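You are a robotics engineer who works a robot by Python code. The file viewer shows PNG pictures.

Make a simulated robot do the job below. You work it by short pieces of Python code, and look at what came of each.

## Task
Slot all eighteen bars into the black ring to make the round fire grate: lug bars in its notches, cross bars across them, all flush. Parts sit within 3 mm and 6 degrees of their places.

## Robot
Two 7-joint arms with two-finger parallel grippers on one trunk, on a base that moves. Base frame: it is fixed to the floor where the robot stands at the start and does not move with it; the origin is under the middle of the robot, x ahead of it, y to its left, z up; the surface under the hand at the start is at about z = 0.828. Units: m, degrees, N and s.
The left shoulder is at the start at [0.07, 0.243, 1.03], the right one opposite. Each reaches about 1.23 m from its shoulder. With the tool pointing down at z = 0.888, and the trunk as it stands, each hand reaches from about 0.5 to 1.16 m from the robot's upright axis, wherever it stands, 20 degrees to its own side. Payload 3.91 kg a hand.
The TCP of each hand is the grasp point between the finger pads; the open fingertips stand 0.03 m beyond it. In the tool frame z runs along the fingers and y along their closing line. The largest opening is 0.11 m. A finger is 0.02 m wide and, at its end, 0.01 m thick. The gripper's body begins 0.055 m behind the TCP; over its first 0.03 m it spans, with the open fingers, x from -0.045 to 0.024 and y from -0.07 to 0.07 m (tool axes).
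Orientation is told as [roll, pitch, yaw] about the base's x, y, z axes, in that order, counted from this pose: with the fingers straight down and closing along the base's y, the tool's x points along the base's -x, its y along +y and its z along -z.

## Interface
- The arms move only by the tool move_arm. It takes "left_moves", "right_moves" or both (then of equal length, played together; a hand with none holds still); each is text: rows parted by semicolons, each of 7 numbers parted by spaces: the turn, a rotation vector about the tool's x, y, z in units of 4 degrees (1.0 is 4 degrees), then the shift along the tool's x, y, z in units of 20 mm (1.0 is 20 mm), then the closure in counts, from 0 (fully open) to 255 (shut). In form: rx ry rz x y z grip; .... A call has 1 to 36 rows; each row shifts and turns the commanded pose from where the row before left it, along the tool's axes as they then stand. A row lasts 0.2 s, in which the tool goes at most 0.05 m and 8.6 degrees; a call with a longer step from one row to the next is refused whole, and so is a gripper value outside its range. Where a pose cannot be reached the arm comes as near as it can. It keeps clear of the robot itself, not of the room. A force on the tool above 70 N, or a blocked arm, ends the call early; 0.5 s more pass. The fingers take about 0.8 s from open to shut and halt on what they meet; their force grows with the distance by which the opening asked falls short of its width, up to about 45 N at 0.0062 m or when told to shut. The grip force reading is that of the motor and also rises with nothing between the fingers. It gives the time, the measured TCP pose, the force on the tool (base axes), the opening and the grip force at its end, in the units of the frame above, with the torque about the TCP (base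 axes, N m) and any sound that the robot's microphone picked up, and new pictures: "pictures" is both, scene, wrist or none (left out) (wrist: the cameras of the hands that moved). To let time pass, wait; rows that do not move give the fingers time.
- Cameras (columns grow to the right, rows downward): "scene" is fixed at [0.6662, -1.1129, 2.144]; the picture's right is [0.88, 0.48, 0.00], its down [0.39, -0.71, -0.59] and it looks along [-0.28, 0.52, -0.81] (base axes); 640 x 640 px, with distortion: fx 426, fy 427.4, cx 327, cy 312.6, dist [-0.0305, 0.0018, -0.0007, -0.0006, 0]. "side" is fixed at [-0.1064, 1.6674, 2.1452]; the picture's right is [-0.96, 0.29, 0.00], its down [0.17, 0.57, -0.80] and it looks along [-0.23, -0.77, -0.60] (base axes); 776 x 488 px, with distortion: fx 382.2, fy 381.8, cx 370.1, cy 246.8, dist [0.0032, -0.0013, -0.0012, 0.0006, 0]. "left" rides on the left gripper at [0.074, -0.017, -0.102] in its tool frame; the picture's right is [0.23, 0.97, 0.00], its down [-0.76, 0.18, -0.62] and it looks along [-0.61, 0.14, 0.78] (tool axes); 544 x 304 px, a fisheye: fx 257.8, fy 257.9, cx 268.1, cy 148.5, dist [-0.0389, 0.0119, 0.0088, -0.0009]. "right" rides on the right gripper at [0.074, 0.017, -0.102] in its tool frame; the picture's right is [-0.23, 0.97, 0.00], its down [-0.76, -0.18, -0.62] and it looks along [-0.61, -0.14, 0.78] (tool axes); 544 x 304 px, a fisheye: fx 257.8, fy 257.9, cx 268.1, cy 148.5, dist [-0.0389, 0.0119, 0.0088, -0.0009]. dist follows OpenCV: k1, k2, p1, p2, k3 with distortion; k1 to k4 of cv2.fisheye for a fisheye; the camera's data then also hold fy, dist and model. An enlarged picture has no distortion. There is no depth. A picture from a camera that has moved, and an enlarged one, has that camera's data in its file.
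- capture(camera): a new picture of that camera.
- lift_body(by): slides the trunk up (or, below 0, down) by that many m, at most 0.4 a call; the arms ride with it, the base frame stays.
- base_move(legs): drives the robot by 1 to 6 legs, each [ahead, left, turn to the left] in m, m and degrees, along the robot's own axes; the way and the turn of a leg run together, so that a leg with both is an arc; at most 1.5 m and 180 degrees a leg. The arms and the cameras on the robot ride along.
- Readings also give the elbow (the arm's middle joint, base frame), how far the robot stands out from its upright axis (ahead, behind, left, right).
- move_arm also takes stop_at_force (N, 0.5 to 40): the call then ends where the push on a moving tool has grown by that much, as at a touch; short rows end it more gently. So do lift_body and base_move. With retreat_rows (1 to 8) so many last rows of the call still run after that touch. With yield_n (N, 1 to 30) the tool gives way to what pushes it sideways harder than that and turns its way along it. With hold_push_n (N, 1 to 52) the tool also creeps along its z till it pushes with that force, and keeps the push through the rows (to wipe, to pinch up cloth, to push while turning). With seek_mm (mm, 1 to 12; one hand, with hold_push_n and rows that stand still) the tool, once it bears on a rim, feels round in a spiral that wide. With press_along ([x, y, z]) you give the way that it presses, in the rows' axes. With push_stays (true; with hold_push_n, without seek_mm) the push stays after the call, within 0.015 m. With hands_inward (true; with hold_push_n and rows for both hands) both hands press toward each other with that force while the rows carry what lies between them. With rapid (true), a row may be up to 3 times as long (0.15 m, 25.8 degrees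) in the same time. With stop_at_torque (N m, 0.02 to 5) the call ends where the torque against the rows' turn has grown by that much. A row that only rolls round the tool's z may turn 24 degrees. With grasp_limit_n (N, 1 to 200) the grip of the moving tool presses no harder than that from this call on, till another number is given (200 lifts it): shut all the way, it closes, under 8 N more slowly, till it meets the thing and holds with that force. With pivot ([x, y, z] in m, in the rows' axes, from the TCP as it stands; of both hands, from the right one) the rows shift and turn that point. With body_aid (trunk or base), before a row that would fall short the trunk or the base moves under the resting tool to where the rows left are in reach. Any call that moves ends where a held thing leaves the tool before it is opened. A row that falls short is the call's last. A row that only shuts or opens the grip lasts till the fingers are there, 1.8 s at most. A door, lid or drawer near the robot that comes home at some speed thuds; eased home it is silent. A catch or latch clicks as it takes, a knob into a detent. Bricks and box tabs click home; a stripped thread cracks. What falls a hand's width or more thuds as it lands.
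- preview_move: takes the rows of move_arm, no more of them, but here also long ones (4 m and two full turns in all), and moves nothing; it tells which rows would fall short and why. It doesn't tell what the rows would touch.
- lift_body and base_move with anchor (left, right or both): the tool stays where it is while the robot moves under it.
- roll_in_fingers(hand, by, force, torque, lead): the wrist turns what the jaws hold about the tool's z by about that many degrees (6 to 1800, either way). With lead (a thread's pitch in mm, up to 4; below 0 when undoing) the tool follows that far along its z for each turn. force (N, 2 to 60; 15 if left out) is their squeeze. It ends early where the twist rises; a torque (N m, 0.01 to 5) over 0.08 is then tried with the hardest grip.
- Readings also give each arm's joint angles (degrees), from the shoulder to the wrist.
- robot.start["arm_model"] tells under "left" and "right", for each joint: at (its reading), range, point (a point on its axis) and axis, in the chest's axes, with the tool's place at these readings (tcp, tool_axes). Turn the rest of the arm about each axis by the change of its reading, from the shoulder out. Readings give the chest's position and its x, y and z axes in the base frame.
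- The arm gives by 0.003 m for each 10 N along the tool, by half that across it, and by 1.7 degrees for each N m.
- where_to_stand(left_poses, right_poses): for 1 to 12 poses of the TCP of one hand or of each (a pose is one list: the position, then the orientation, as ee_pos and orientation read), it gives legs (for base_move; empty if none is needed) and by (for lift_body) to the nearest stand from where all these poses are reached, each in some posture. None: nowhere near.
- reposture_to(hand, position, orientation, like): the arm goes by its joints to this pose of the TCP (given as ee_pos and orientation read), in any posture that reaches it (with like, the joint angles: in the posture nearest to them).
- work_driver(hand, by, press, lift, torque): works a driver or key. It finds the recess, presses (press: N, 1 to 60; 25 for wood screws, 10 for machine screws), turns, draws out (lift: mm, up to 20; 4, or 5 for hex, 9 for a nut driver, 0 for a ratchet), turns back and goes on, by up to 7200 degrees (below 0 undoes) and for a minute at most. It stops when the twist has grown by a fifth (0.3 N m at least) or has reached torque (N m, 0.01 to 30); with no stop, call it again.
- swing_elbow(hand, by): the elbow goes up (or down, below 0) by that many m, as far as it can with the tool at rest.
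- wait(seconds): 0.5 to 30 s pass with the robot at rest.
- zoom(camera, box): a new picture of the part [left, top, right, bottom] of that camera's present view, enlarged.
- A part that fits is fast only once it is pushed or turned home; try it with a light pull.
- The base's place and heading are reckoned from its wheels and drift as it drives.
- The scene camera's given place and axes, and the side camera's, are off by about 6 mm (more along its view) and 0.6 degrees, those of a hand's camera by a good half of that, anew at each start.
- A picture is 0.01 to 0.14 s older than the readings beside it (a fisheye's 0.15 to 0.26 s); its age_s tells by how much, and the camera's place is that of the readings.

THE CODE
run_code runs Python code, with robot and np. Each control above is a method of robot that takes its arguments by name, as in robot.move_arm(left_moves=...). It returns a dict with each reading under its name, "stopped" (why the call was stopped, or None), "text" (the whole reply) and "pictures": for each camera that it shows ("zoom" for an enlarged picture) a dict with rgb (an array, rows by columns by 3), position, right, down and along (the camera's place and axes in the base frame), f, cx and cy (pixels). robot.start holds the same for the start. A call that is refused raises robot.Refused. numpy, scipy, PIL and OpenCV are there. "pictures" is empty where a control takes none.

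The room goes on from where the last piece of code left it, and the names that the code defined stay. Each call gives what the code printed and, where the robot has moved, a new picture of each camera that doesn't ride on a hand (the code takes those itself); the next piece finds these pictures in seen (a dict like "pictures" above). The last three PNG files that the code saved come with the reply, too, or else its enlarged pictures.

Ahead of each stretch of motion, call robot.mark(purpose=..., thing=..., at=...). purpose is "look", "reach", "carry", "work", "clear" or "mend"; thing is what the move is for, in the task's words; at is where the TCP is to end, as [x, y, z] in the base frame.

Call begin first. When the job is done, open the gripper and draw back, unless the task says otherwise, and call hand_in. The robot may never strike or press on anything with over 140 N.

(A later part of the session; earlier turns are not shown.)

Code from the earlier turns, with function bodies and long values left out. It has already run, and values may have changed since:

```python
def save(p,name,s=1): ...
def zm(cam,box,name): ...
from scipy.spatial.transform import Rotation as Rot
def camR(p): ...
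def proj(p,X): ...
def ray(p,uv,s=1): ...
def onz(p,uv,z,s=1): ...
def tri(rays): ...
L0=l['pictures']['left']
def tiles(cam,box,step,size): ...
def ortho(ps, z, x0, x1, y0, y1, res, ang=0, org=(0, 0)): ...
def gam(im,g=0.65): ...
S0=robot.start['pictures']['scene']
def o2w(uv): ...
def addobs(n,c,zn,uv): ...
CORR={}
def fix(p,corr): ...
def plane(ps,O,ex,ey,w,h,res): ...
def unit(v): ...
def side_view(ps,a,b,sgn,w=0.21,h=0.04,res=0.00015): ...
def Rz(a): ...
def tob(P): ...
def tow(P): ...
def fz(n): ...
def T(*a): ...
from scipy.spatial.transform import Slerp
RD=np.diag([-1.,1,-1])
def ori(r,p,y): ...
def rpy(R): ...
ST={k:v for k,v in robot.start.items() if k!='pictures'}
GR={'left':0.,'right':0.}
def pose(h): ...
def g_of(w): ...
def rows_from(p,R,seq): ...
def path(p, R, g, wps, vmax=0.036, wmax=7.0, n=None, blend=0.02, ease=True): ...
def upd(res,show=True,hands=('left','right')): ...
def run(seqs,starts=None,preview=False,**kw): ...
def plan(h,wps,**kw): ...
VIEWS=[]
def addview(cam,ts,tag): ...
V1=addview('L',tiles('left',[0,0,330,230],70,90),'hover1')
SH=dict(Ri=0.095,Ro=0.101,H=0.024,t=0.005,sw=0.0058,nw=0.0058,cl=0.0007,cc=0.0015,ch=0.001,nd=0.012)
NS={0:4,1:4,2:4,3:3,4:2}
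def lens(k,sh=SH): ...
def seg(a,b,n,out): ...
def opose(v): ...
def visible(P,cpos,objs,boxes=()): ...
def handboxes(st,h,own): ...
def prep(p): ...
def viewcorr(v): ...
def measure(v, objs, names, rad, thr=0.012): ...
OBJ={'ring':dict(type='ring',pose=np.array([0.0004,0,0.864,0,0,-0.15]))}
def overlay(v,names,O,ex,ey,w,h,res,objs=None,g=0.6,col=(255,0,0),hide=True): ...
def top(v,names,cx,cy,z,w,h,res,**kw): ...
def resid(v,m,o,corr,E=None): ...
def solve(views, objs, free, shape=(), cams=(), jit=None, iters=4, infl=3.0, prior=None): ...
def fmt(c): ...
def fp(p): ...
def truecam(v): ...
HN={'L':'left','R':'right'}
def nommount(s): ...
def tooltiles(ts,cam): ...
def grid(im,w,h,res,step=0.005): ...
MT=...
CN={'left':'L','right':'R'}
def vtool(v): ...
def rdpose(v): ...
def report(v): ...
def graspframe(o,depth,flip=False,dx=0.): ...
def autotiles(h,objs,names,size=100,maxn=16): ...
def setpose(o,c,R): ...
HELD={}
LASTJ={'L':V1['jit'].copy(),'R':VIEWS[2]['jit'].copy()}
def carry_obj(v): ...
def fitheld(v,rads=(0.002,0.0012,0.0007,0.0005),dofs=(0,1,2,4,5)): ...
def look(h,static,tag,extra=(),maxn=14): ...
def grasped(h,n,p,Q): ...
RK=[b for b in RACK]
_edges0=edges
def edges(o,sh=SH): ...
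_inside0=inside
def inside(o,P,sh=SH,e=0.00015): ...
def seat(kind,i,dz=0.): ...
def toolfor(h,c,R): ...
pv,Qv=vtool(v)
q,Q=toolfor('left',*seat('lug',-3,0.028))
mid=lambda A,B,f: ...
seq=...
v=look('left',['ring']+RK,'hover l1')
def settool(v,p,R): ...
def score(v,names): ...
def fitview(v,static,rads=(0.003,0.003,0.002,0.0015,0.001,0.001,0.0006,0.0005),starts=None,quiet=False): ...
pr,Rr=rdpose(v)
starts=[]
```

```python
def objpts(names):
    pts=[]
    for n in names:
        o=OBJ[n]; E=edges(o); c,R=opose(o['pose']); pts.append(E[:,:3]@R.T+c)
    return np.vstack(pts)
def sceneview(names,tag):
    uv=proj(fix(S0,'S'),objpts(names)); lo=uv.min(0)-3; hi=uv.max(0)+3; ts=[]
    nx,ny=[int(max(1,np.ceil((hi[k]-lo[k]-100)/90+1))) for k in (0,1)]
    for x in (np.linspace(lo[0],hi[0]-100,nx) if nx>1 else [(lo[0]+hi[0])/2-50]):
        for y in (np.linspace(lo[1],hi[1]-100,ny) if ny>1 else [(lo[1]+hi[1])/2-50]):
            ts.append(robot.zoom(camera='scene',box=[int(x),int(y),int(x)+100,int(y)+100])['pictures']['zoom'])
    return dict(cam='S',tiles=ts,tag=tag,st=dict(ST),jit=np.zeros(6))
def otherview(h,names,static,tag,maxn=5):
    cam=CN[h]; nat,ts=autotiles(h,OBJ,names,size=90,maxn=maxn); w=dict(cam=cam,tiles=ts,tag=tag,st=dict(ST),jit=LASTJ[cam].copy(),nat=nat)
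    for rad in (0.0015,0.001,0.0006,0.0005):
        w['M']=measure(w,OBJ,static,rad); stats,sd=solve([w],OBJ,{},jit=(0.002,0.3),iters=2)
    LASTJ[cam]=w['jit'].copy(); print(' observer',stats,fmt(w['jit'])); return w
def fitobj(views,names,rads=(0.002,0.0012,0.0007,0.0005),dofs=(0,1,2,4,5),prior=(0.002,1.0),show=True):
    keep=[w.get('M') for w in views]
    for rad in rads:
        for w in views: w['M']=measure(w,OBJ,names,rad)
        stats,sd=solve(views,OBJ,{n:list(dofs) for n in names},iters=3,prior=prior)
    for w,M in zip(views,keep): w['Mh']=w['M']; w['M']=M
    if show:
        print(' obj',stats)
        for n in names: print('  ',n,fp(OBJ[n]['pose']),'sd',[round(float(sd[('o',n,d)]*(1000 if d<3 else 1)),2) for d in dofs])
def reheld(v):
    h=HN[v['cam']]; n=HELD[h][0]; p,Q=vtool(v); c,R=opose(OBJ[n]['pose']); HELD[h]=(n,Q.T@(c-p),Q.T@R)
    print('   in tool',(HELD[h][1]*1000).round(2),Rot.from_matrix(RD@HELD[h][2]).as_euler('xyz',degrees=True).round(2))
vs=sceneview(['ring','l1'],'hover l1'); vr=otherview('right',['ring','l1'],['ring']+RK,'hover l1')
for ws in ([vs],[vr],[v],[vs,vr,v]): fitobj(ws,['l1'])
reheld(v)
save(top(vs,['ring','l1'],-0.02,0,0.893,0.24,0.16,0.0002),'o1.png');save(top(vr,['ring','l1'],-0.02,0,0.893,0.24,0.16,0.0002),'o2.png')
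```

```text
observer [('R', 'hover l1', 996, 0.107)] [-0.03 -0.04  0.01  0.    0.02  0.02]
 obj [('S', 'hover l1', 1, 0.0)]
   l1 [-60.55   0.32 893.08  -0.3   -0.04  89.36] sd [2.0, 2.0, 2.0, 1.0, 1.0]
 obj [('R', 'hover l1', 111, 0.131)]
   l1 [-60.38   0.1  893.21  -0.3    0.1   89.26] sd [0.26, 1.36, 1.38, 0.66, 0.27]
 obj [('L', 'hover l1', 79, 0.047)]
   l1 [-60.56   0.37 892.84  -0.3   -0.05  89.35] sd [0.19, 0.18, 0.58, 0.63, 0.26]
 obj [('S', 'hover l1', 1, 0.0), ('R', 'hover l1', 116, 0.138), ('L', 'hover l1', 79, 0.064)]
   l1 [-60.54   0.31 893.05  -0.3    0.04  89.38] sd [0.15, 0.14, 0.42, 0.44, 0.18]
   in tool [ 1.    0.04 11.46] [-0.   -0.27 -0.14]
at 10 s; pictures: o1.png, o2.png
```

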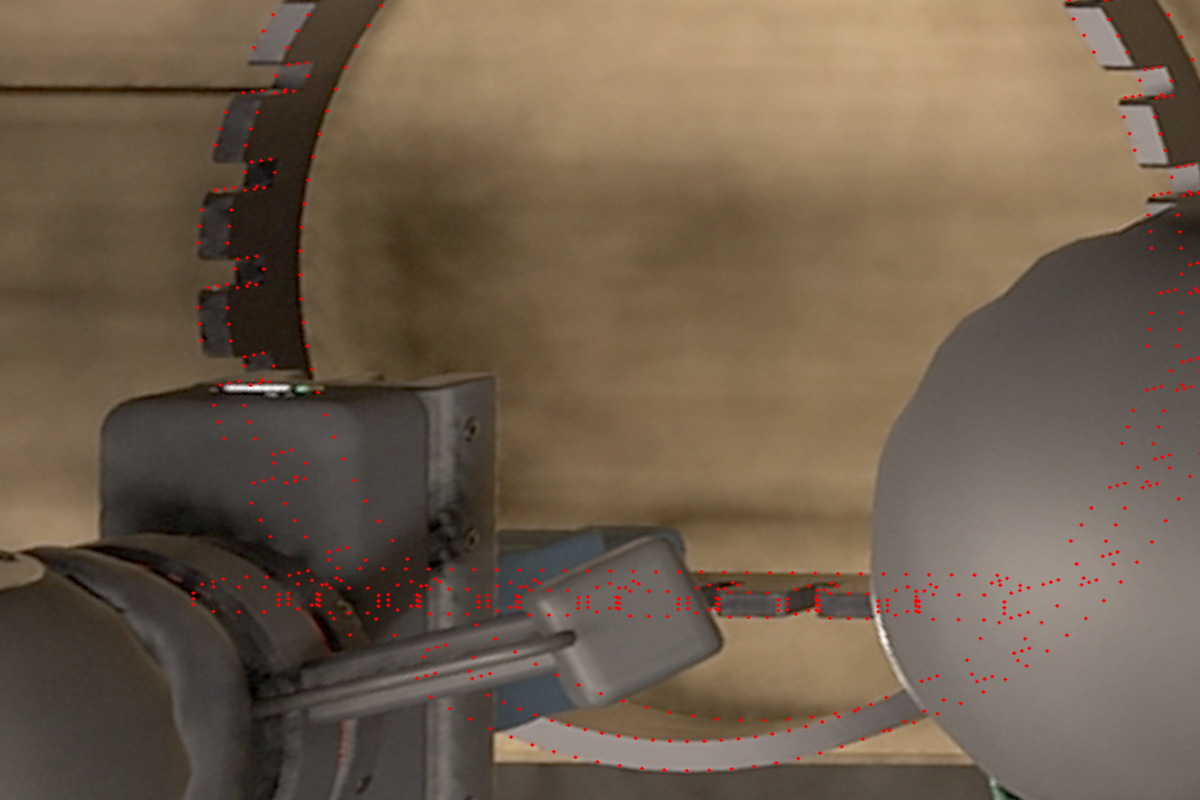

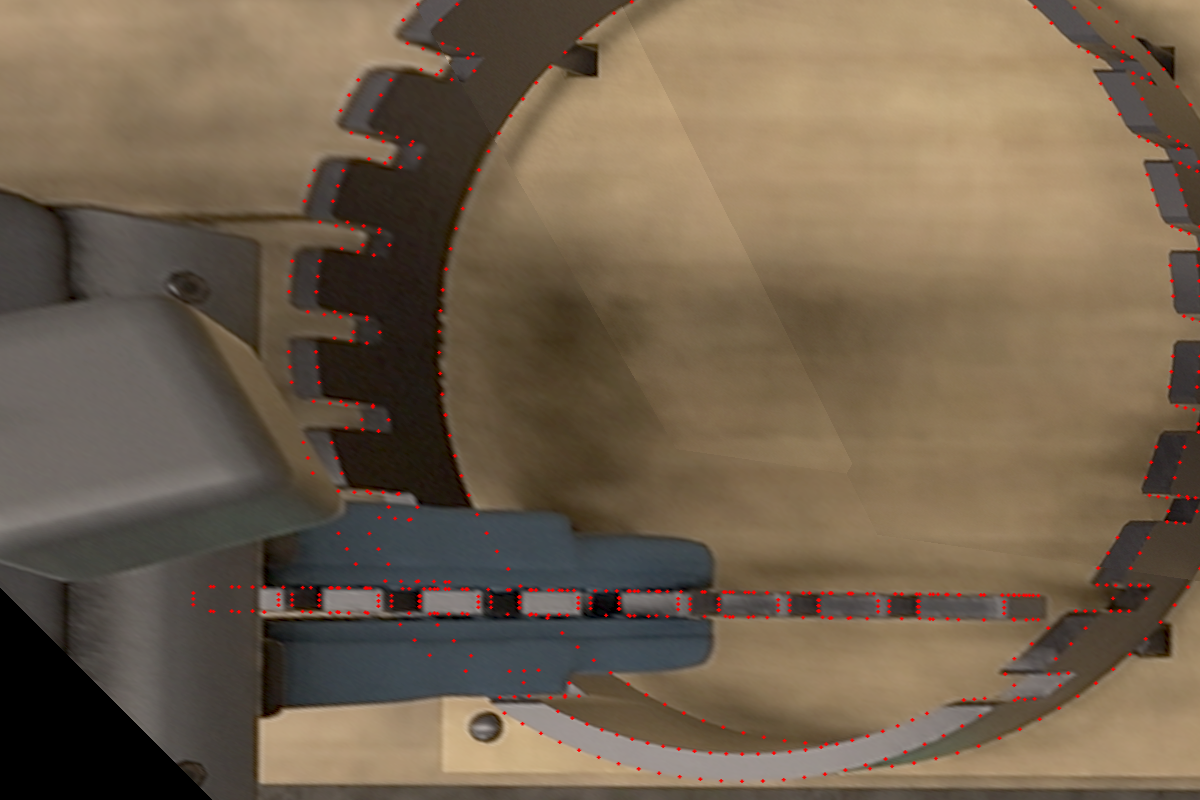

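```python
def still(seq,n=2): return seq+[seq[-1]]*n
pv,Qv=vtool(v)
q1,Q=toolfor('left',*seat('lug',-3,0.0265)); q2,_=toolfor('left',*seat('lug',-3,0.0135))
seq=still([((pv+q1)/2,mid(Qv,Q,0.5),255),(q1,Q,255),(q1*0.75+q2*0.25,Q,255),(q1*0.35+q2*0.65,Q,255),(q2,Q,255)])
robot.mark(purpose='carry',thing='lug bar into its notches in the ring',at=list(map(float,q2)))
res=run({'left':seq},starts={'left':(pv,Qv)},stop_at_force=8)
OFF={'L':(vtool(v)[0]-rdpose(v)[0],rdpose(v)[1].T@vtool(v)[1])}
pv2,Qv2=vtool(VIEWS[2]); OFF['R']=(pv2-rdpose(VIEWS[2])[0],rdpose(VIEWS[2])[1].T@Qv2)
def est(h):
    p,R=pose(h); d,D=OFF[CN[h]]; return p+d,R@D
def look(h,static,tag,extra=(),maxn=12,first=None,size=100):
    cam=CN[h]; nat=robot.capture(camera=h)['pictures'][h]
    v=dict(cam=cam,tiles=[nat],tag=tag,st=dict(ST),nat=nat); settool(v,*est(h)); carry_obj(v)
    ts=[]
    if h in HELD: ts+=autotiles(h,OBJ,[HELD[h][0]],maxn=2,size=size)[1]
    if first: ts+=autotiles(h,OBJ,list(first),maxn=maxn,size=size)[1]
    else: ts+=autotiles(h,OBJ,list(static)+list(extra),maxn=maxn,size=size)[1]
    v['tiles']=ts; VIEWS.append(v); j0=v['jit'].copy()
    if first: fitview(v,first,quiet=True); fitview(v,static,rads=(0.0007,0.0005),quiet=True)
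    else: fitview(v,static,quiet=True)
    OFF[cam]=(vtool(v)[0]-rdpose(v)[0],rdpose(v)[1].T@vtool(v)[1]); return v
v=look('left',['ring']+RK,'low l1',first=['ring'])
print('target',fp(np.r_[tob(seat('lug',-3,0.0135)[0]),0,0,89.69]),'carried',fp(OBJ['l1']['pose']))
vr=otherview('right',['ring','l1'],['ring']+RK,'low l1'); fitobj([v,vr],['l1'],rads=(0.001,0.0006)); reheld(v)
```

```text
left t 11.5 b [-0.0601  0.0021  0.8898] ori [0.2, 0.2, 85.0] F [-0.3, -0.6, -1.5] T [0.0, 0.01, 0.0] op 0.0045 gf 44.2 stop None 
 view [('L', 'low l1', 221, 0.029)] score 211 sd [0.44 0.47 0.34 0.15 0.13 0.12] jit [ 0.85 -3.01 -2.32  0.18 -0.09  0.01]
  tool(model) [-58.27   0.42 887.66] [ 0.19  0.52 84.97]  model-reading [ 1.69 -1.8  -2.14] [-0.32  0.02 -0.02]
 view [('L', 'low l1', 760, 0.062)] score 649 sd [0.15 0.19 0.15 0.06 0.04 0.03] jit [ 0.87 -2.96 -2.29  0.2  -0.09 -0.01]
  tool(model) [-58.28   0.43 887.64] [ 0.17  0.55 84.99]  model-reading [ 1.68 -1.79 -2.16] [-0.35  0.   -0.01]
target [-58.71  -0.38 876.57   0.     0.    89.69] carried [-58.35  -0.67 876.19   0.17   0.28  89.85]
 observer [('R', 'low l1', 970, 0.106)] [0.11 0.14 0.01 0.   0.   0.01]
 obj [('L', 'low l1', 84, 0.063), ('R', 'low l1', 109, 0.239)]
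   l1 [-58.34  -0.67 876.23   0.17   0.14  89.86] sd [0.15, 0.14, 0.44, 0.46, 0.2]
   in tool [ 0.99  0.03 11.41] [-0.01 -0.4  -0.12]
at 12 s; pictures: scene, side, 162_zoom.png, 163_zoom.png, 164_zoom.png
```

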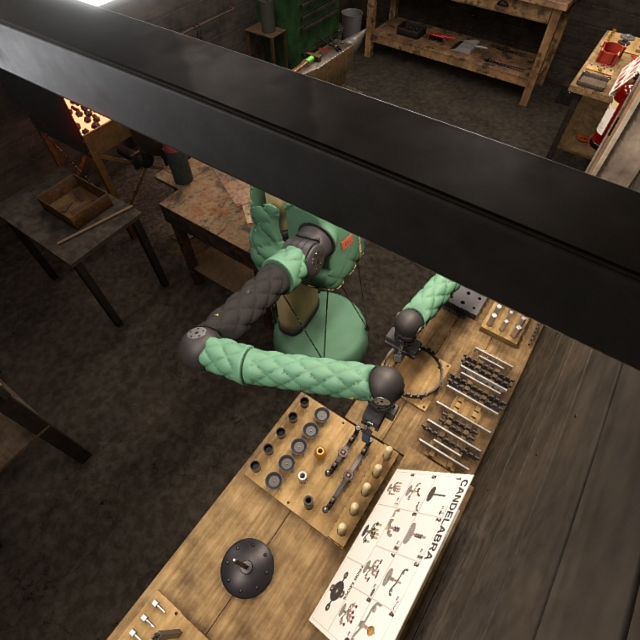

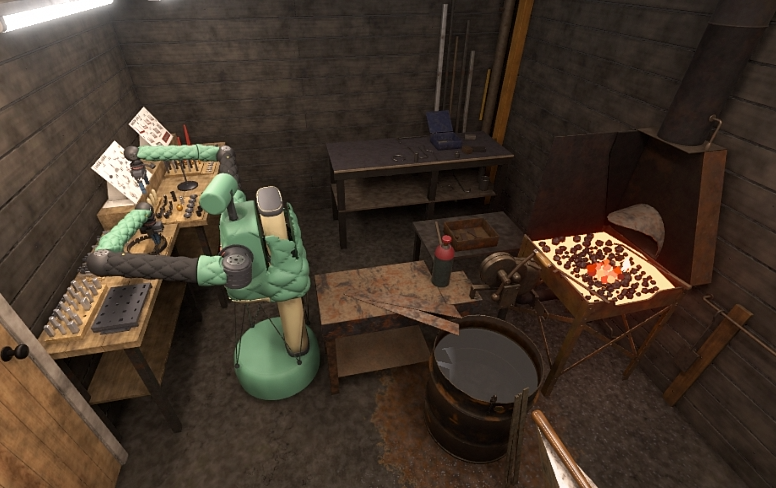

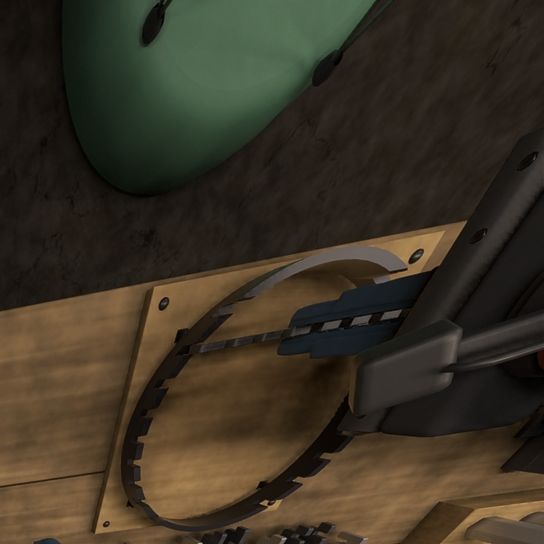

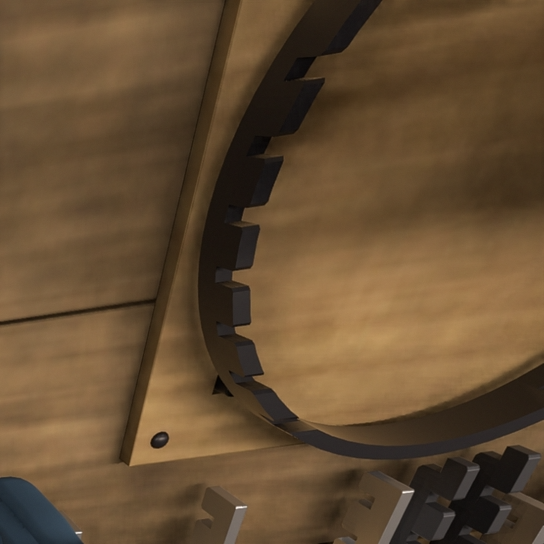

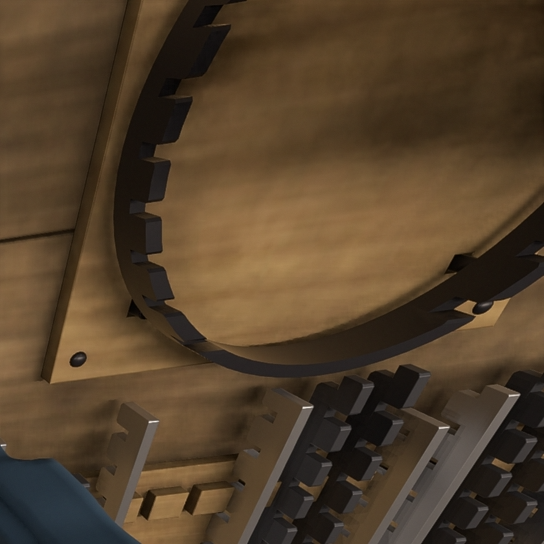

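```python
def lin(p,R,q,Q,n,g,w=None):
    f=np.cumsum(w)/np.sum(w) if w is not None else np.arange(1,n+1)/n
    return [(p+(q-p)*a,mid(R,Q,min(a,1)),g) for a in f]
pv,Qv=vtool(v)
q1,Q=toolfor('left',*seat('lug',-3,0.011)); q2,_=toolfor('left',*seat('lug',-3,-0.002))
seq=still([(q1,Q,255)]+lin(q1,Q,q2,Q,4,255,[4,4,3,2]))
robot.mark(purpose='carry',thing='lug bar into its notches in the ring',at=list(map(float,q2)))
res=run({'left':seq},starts={'left':(pv,Qv)},stop_at_force=12); print(res['text'])
v=look('left',['ring']+RK,'seated l1',first=['ring'])
print('carried',fp(OBJ['l1']['pose']))
vr=otherview('right',['ring','l1'],['ring']+RK,'low l1'); fitobj([v,vr],['l1'],rads=(0.001,0.0006)); reheld(v)
save(gam(v['nat']['rgb']),'l.png',2)
```

```text
left t 13.1 b [-0.062   0.0019  0.8776] ori [-0.1, -0.3, 84.8] F [-0.4, -1.0, 2.3] T [0.14, 0.03, -0.02] op 0.0045 gf 44.9 stop None 
t: 13.1
left_ee_pos: [0.5254, -0.3637, 0.8776]
left_orientation: [-0.1, -0.3, 84.8]
left_force: [-0.4, -1.0, 2.3]
left_mean force: [-0.53, 0.18, 2.83]
left_ft_torque: [0.14, 0.03, -0.02]
left_opening: 0.0045
left_gripper_force: 44.9
left_joint angles: [99.7, -7.6, -93.4, 96.1, -81.4, 84.4, 8.0]
left_elbow: [0.5923, 0.1372, 1.1157]
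right_ee_pos: [0.5706, -0.6806, 1.0821]
right_orientation: [0.2, 0.1, 0.0]
right_force: [-0.5, -0.8, -1.1]
right_mean force: [0.14, 0.08, -0.39]
right_ft_torque: [0.0, -0.03, -0.01]
right_opening: 0.1099
right_gripper_force: 0.1
right_joint angles: [10.4, 104.8, 4.8, 103.9, 107.8, -100.8, 14.9]
right_elbow: [0.0816, -0.763, 1.1739]
left joints allow a turn about the tool's z of: [180.0, -170.0]
trunk travel left (down, up): [-0.475, 0.465]
robot x, y, heading: [0.0011, 0.0017, -0.1]
stands out: [0.682, 0.27, 0.313, 0.857]
chest position: [0.0062, -0.0073, 1.0287]
chest axes: [[1.0, 0.0, -0.0072], [0.0, 1.0, 0.0065], [0.0072, -0.0065, 1.0]]
 view [('L', 'seated l1', 223, 0.032)] score 209 sd [0.38 0.4  0.3  0.14 0.11 0.11] jit [ 0.49 -2.39 -0.97  0.14 -0.08 -0.05]
  tool(model) [-58.58   0.09 874.93] [-0.14  0.04 84.89]  model-reading [ 3.25 -2.1  -2.67] [-0.34 -0.01  0.09]
 view [('L', 'seated l1', 1070, 0.069)] score 886 sd [0.12 0.13 0.11 0.04 0.03 0.02] jit [ 0.52 -2.3  -0.95  0.17 -0.08 -0.07]
  tool(model) [-58.6    0.1  874.92] [-0.17  0.07 84.9 ]  model-reading [ 3.23 -2.09 -2.68] [-0.38 -0.04  0.1 ]
carried [-58.6   -0.91 863.51  -0.18  -0.33  89.78]
 observer [('R', 'low l1', 1154, 0.095)] [ 0.11 -0.61 -0.56 -0.07 -0.01  0.03]
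 obj [('L', 'seated l1', 86, 0.078), ('R', 'low l1', 107, 0.138)]
   l1 [-58.6   -0.83 863.28  -0.18  -0.46  89.71] sd [0.13, 0.13, 0.38, 0.38, 0.17]
   in tool [ 0.92  0.03 11.64] [-0.01 -0.53 -0.2 ]
at 13 s; pictures: scene, side, l.png
```

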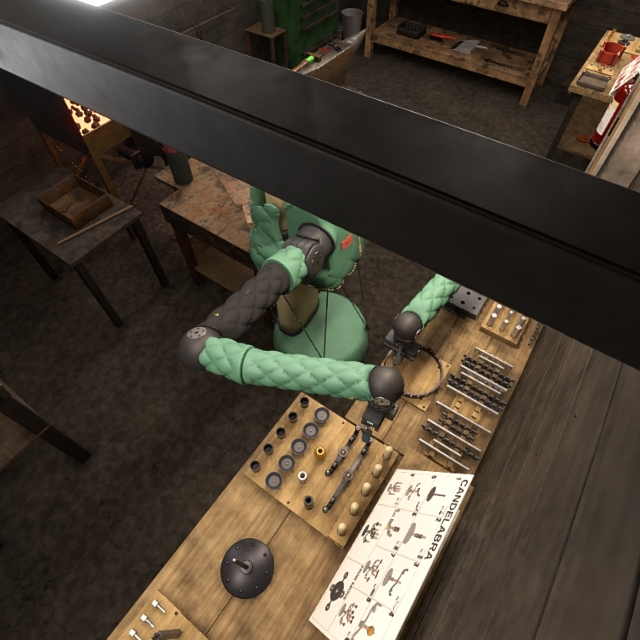

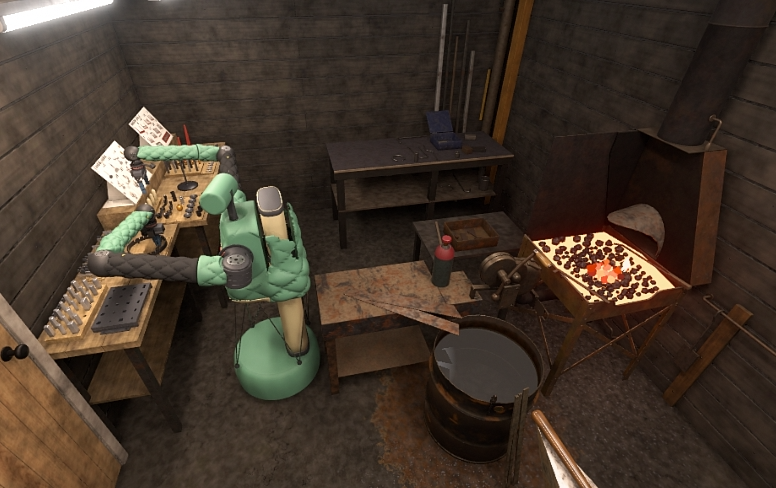

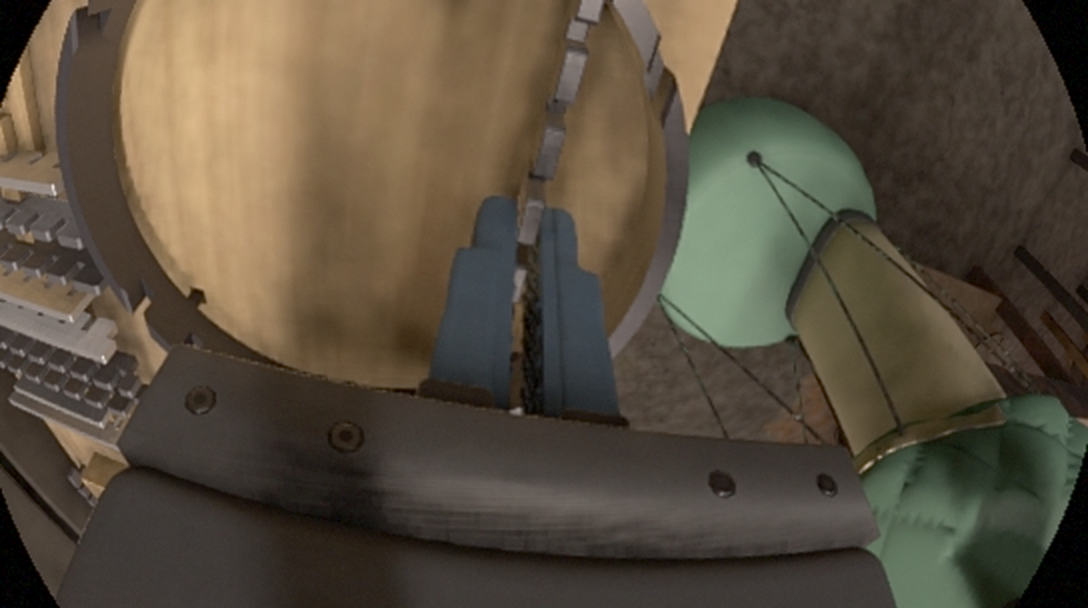

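```python
def camat(cam,p,R):
    mc,mR=MT[cam]; Rc=mR@R.T; return {**{k:L0[k] for k in('f','fy','cx','cy','dist','model')},'position':p+R@mc,'right':Rc[0],'down':Rc[1],'along':Rc[2]}
a=np.radians(np.arange(0,360,10)); RP=np.vstack([tow(np.c_[0.101*np.cos(a),0.101*np.sin(a),0*a+z]) for z in (0.85,0.895)]+[tow([[0,0,0.87]])])
best=[]
for yaw in range(-70,60,10):
  for roll in range(-40,1,5):
    for pit in range(-30,11,5):
        R=ori(0,0,yaw); R=Rot.from_euler('xy',[roll,pit],degrees=True).as_matrix()@R
        C=tow([-0.11,0.27,1.09]); p=C-R@MT['L'][0]; c=camat('L',p,R); uv=proj(c,RP)
        st={'left_ee_pos':p,'left_orientation':rpy(R),'left_opening':0.012}
        if not visible(RP,C,[],handboxes(st,'left',True)).all(): continue
        m=min(uv[:,1].min(),262-np.hypot(uv[:,0]-268,uv[:,1]-148).max())
        if m>5: best.append((np.hypot(roll,pit)+abs(yaw-85)*0.1,yaw,roll,pit,round(m),tob(p).round(3)))
best.sort(key=lambda b:b[0]); 
for b in best[:12]: print(b)
```

```text
(np.float64(25.64213562373095), -30, -10, -10, 11, array([-0.018,  0.234,  1.008]))
(np.float64(27.311388300841898), -30, -15, -5, 12, array([-0.025,  0.225,  1.005]))
(np.float64(33.71320343559643), -40, -15, -15, 8, array([-0.017,  0.214,  1.022]))
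(np.float64(34.8606797749979), -40, -10, -20, 11, array([-0.01 ,  0.223,  1.025]))
(np.float64(40.42582403567252), -50, -10, -25, 24, array([-0.012,  0.212,  1.032]))
(np.float64(42.6547594742265), -50, -15, -25, 8, array([-0.014,  0.204,  1.038]))
(np.float64(45.122776601683796), -50, -10, -30, 16, array([-0.007,  0.212,  1.04 ]))
at 13 s; pictures: none, as the robot has not moved
```

```python
def pad(a,b):
    n=max(len(a),len(b)); return a+[a[-1]]*(n-len(a)),b+[b[-1]]*(n-len(b))
pv,Qv=vtool(v); GO=g_of(0.0115); GP=g_of(0.014)
Rp=Rot.from_euler('xy',[-15,-5],degrees=True).as_matrix()@ori(0,0,-30); Pp=tow([-0.115,0.30,1.10])-Rp@MT['L'][0]
sl=[(pv,Qv,GO)]*2+path(pv,Qv,GO,[(pv+[0,0,0.045],Qv,GO),(Pp,Rp,GO)],vmax=0.03,blend=0.015)
pr,Qr=est('right'); q,Q=graspframe(OBJ[3],-0.02)
sr=path(pr,Qr,0,[(tow([0.13,-0.185,1.01]),Q,g_of(0.04)),(q+[0,0,0.035],Q,GP),(q,Q,GP)],n=len(sl),blend=0.025)
sl,sr=pad(still(sl),still(sr)); print(len(sl),run({'left':sl,'right':sr},starts={'left':(pv,Qv),'right':(pr,Qr)},preview=True))
robot.mark(purpose='reach',thing='lug bar in the rack (left hand lets go and draws back)',at=list(map(float,q)))
res=run({'left':sl,'right':sr},starts={'left':(pv,Qv),'right':(pr,Qr)}); del HELD['left']
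print('targets',tob(q)*1000,rpy(Q),tob(Pp)*1000,rpy(Rp))
PLACED=['l1']
v=look('right',RK+['ring'],'hover 3',maxn=8)
vl=look('left',['ring']+RK,'park',first=['ring'])
vs=sceneview(['ring'],'after l1'); fitobj([vl,vs],['l1'],rads=(0.001,0.0006),dofs=range(6))
save(gam(v['nat']['rgb']),'r.png',2); save(gam(vl['nat']['rgb']),'l.png',2); save(top(vl,['ring','l1'],0,0,0.863,0.24,0.24,0.00025),'o2.png')
```

```text
25 every row is in reach
left t 19.6 b [-0.0323  0.2569  1.0142] ori [-10.9, -11.6, -29.8] F [0.4, -1.0, -0.7] T [-0.01, 0.01, -0.01] op 0.0114 gf 0.0 stop None 
right t 19.6 b [ 0.2106 -0.1571  0.9037] ori [-0.1, 0.0, -5.1] F [0.3, 0.4, 0.2] T [-0.01, -0.02, 0.01] op 0.0134 gf 0.0 stop None 
targets [ 213.4882 -157.7252  900.2823] [ 0.      0.     -5.3031] [ -29.9146  255.2954 1015.1504] [-10.5789 -11.7942 -29.5629]
 view [('R', 'hover 3', 1693, 0.103)] score 1186 sd [0.07 0.12 0.1  0.04 0.02 0.01] jit [-0.9  -0.03  2.56  0.05 -0.    0.01]
  tool(model) [ 213.34 -158.68  900.76] [ 0.01  0.06 -5.1 ]  model-reading [ 2.59 -1.77 -2.94] [0.12 0.05 0.  ]
 view [('L', 'park', 476, 0.039)] score 442 sd [0.26 0.35 0.28 0.05 0.05 0.04] jit [ 2.88  0.21  1.9   0.07 -0.06 -0.13]
  tool(model) [ -28.4   255.73 1012.  ] [-10.79 -11.37 -29.78]  model-reading [ 3.79 -1.47 -2.2 ] [0.21 0.15 0.04]
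 view [('L', 'park', 684, 0.063)] score 585 sd [0.22 0.29 0.21 0.04 0.03 0.03] jit [ 2.74  0.11  1.64  0.04 -0.03 -0.12]
  tool(model) [ -28.62  255.75 1012.16] [-10.76 -11.39 -29.76]  model-reading [ 3.58 -1.43 -2.04] [0.23 0.11 0.07]
 obj [('L', 'park', 201, 0.096), ('S', 'after l1', 39, 0.257)]
   l1 [-58.3   -0.82 863.11   0.58   0.02  89.67] sd [0.07, 0.19, 0.16, 0.39, 0.12, 0.07]
at 20 s; pictures: scene, side, r.png, l.png, o2.png
```

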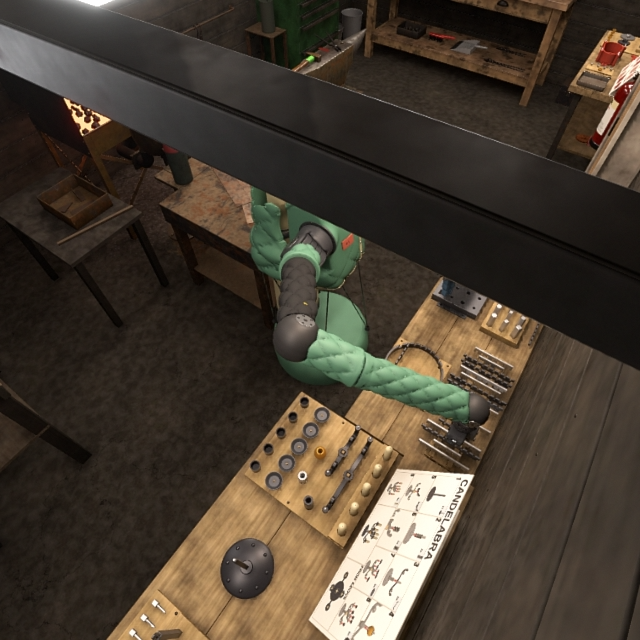

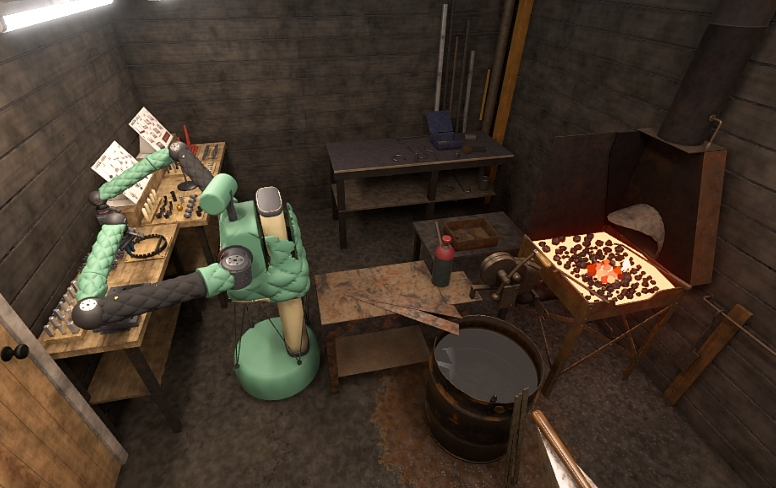

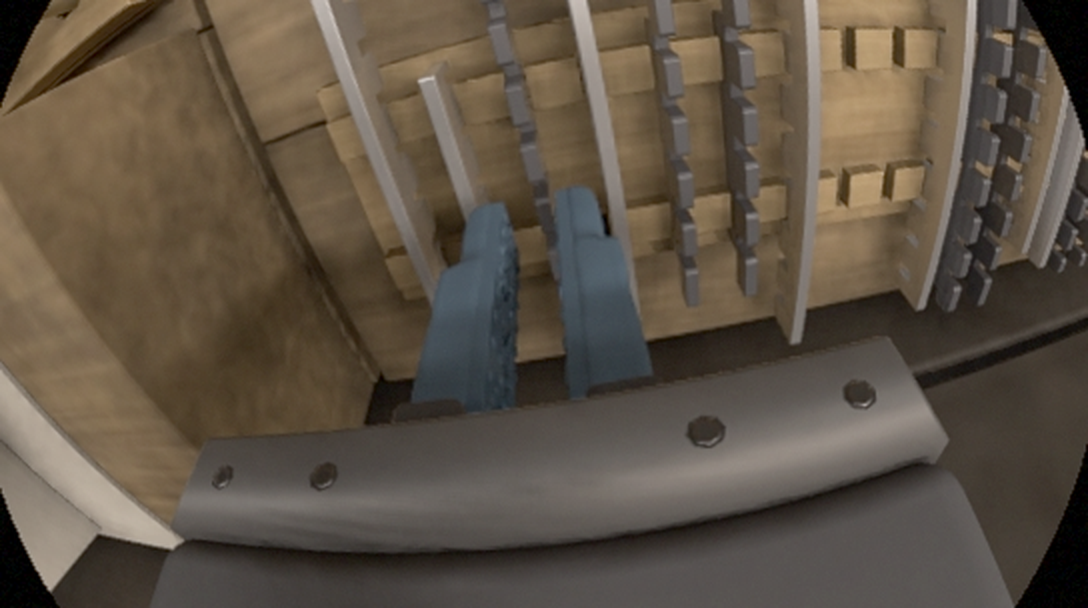

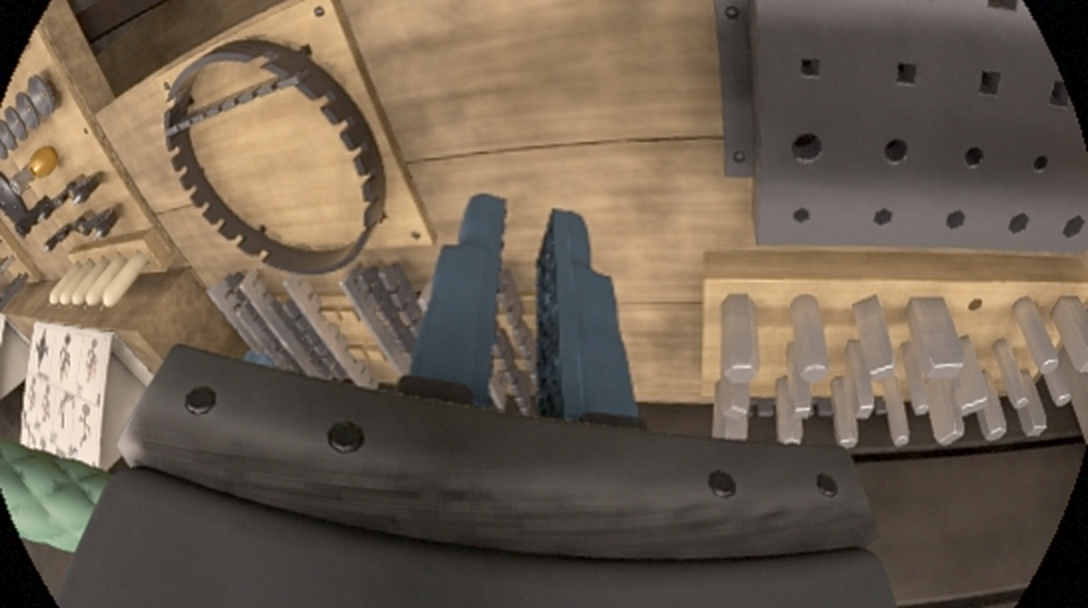

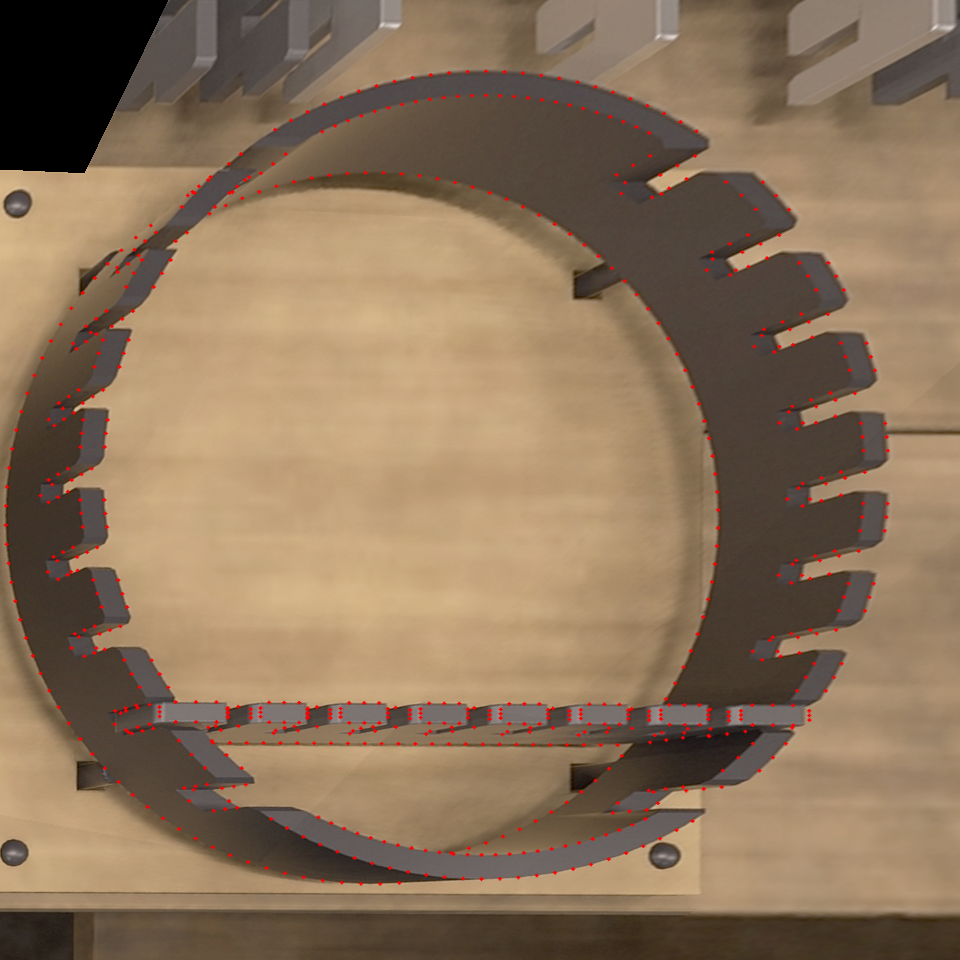

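```python
CMD={}
def go(h,seq,start,**kw):
    res=run({h:seq},starts={h:start},**kw); CMD[h]=(seq[-1][0],seq[-1][1]) if not res['stopped'] else None
    if res['stopped']: print(res['text'])
    return res
NAME=lambda n: ('lug bar' if OBJ[n]['type']=='lug' else 'cross bar')
def static(): return [n for n in OBJ if n not in [x[0] for x in HELD.values()] and n!='l2']
def pick(v,n,depth,h='right'):
    p,R=vtool(v); q,Q=graspframe(OBJ[n],depth); top_=q+[0,0,depth+0.006]
    seq=lin(p,R,top_,Q,2,GR[h],[0.45,0.55])+lin(top_,Q,q,Q,2,GR[h],[0.65,0.35])+[(q,Q,GR[h])]*0+[(q,Q,255)]
    robot.mark(purpose='reach',thing=NAME(n)+' in the rack',at=list(map(float,q)))
    res=go(h,seq,(p,R)); assert not res['stopped'] and 0.003<ST[h+'_opening']<0.006,'grip?'
    grasped(h,n,q,Q)
def carry(n,kind,i,dz,h='right',zc=0.055):
    p,R=CMD[h]; q,Q=toolfor(h,*seat(kind,i,dz)); a=p+[0,0,0.03]; b=p+(q-p)*[0.1,0.1,0]+[0,0,zc]; c=q.copy(); c[2]=max(b[2],q[2]+0.012); c+=(p-q)*[0.04,0.04,0]
    seq=still(path(p,R,255,[(a,R,255),(b,mid(R,Q,0.06),255),(c,Q,255),(q,Q,255)],vmax=0.032,wmax=7.8,blend=0.012))
    t=run({h:seq},starts={h:(p,R)},preview=True); assert 'every row is in reach' in t,t
    robot.mark(purpose='carry',thing=NAME(n)+' to its place in the ring',at=list(map(float,q)))
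    res=go(h,seq,(p,R)); assert not res['stopped']
def ringlook(n,h='right'):
    near=['ring']+PLACED
    v=look(h,static(),'hover %s'%n,first=near,maxn=8)
    vl=otherview('left',[n,'ring'],static(),'obs',maxn=4)
    print(' carried',fp(OBJ[n]['pose'])); fitobj([v,vl],[n],rads=(0.0015,0.001,0.0006,0.0005),dofs=range(6),prior=(0.0015,0.6)); reheld(v)
    return v,vl
pick(v,3,0.014); carry(3,'lug',-1,0.028); v,vl=ringlook(3)
print('target',fp(np.r_[tob(seat('lug',-1,0.028)[0]),0,0,89.69]))
save(gam(v['nat']['rgb']),'r.png',2); save(top(v,['ring','l1',3],0,0,0.863,0.24,0.24,0.00025),'o1.png'); save(top(vl,['ring','l1',3],0,0,0.88,0.28,0.24,0.00025),'o2.png')
```

```text
right t 21.2 b [ 0.2097 -0.156   0.8697] ori [-0.4, -0.1, -5.5] F [0.6, 0.4, 0.5] T [-0.01, -0.07, -0.01] op 0.0044 gf 44.7 stop None 
right t 24.9 b [-0.0214  0.0016  0.9071] ori [-0.1, 0.1, 84.6] F [-0.2, -0.4, -1.8] T [0.01, 0.02, 0.0] op 0.0043 gf 45.0 stop None 
 view [('R', 'hover 3', 429, 0.049)] score 329 sd [0.23 0.24 0.08 0.07 0.06 0.04] jit [-0.85 -1.7   0.99  0.09  0.04 -0.09]
  tool(model) [-19.46   0.61 903.21] [ 0.05  0.16 84.53]  model-reading [ 1.86 -1.2  -3.89] [-0.04  0.16 -0.07]
 view [('R', 'hover 3', 734, 0.081)] score 531 sd [0.16 0.18 0.08 0.06 0.04 0.02] jit [-0.88 -1.75  0.97  0.07  0.03 -0.05]
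  tool(model) [-19.42   0.58 903.22] [ 0.07  0.14 84.5 ]  model-reading [ 1.9  -1.23 -3.88] [-0.02  0.17 -0.1 ]
 observer [('L', 'obs', 755, 0.073)] [ 2.66 -0.03  2.01  0.05 -0.04 -0.12]
 carried [-19.44   0.55 890.22   0.07   0.14  89.5 ]
 obj [('R', 'hover 3', 71, 0.042), ('L', 'obs', 84, 0.106)]
   3 [-19.57   0.77 889.52   0.03   0.3   89.47] sd [0.07, 0.14, 0.3, 0.35, 0.34, 0.09]
   in tool [-0.22  0.13 13.7 ] [-0.04  0.17 -0.02]
target [-18.72  -0.57 891.07   0.     0.    89.69]
at 25 s; pictures: scene, side, r.png, o1.png, o2.png
```

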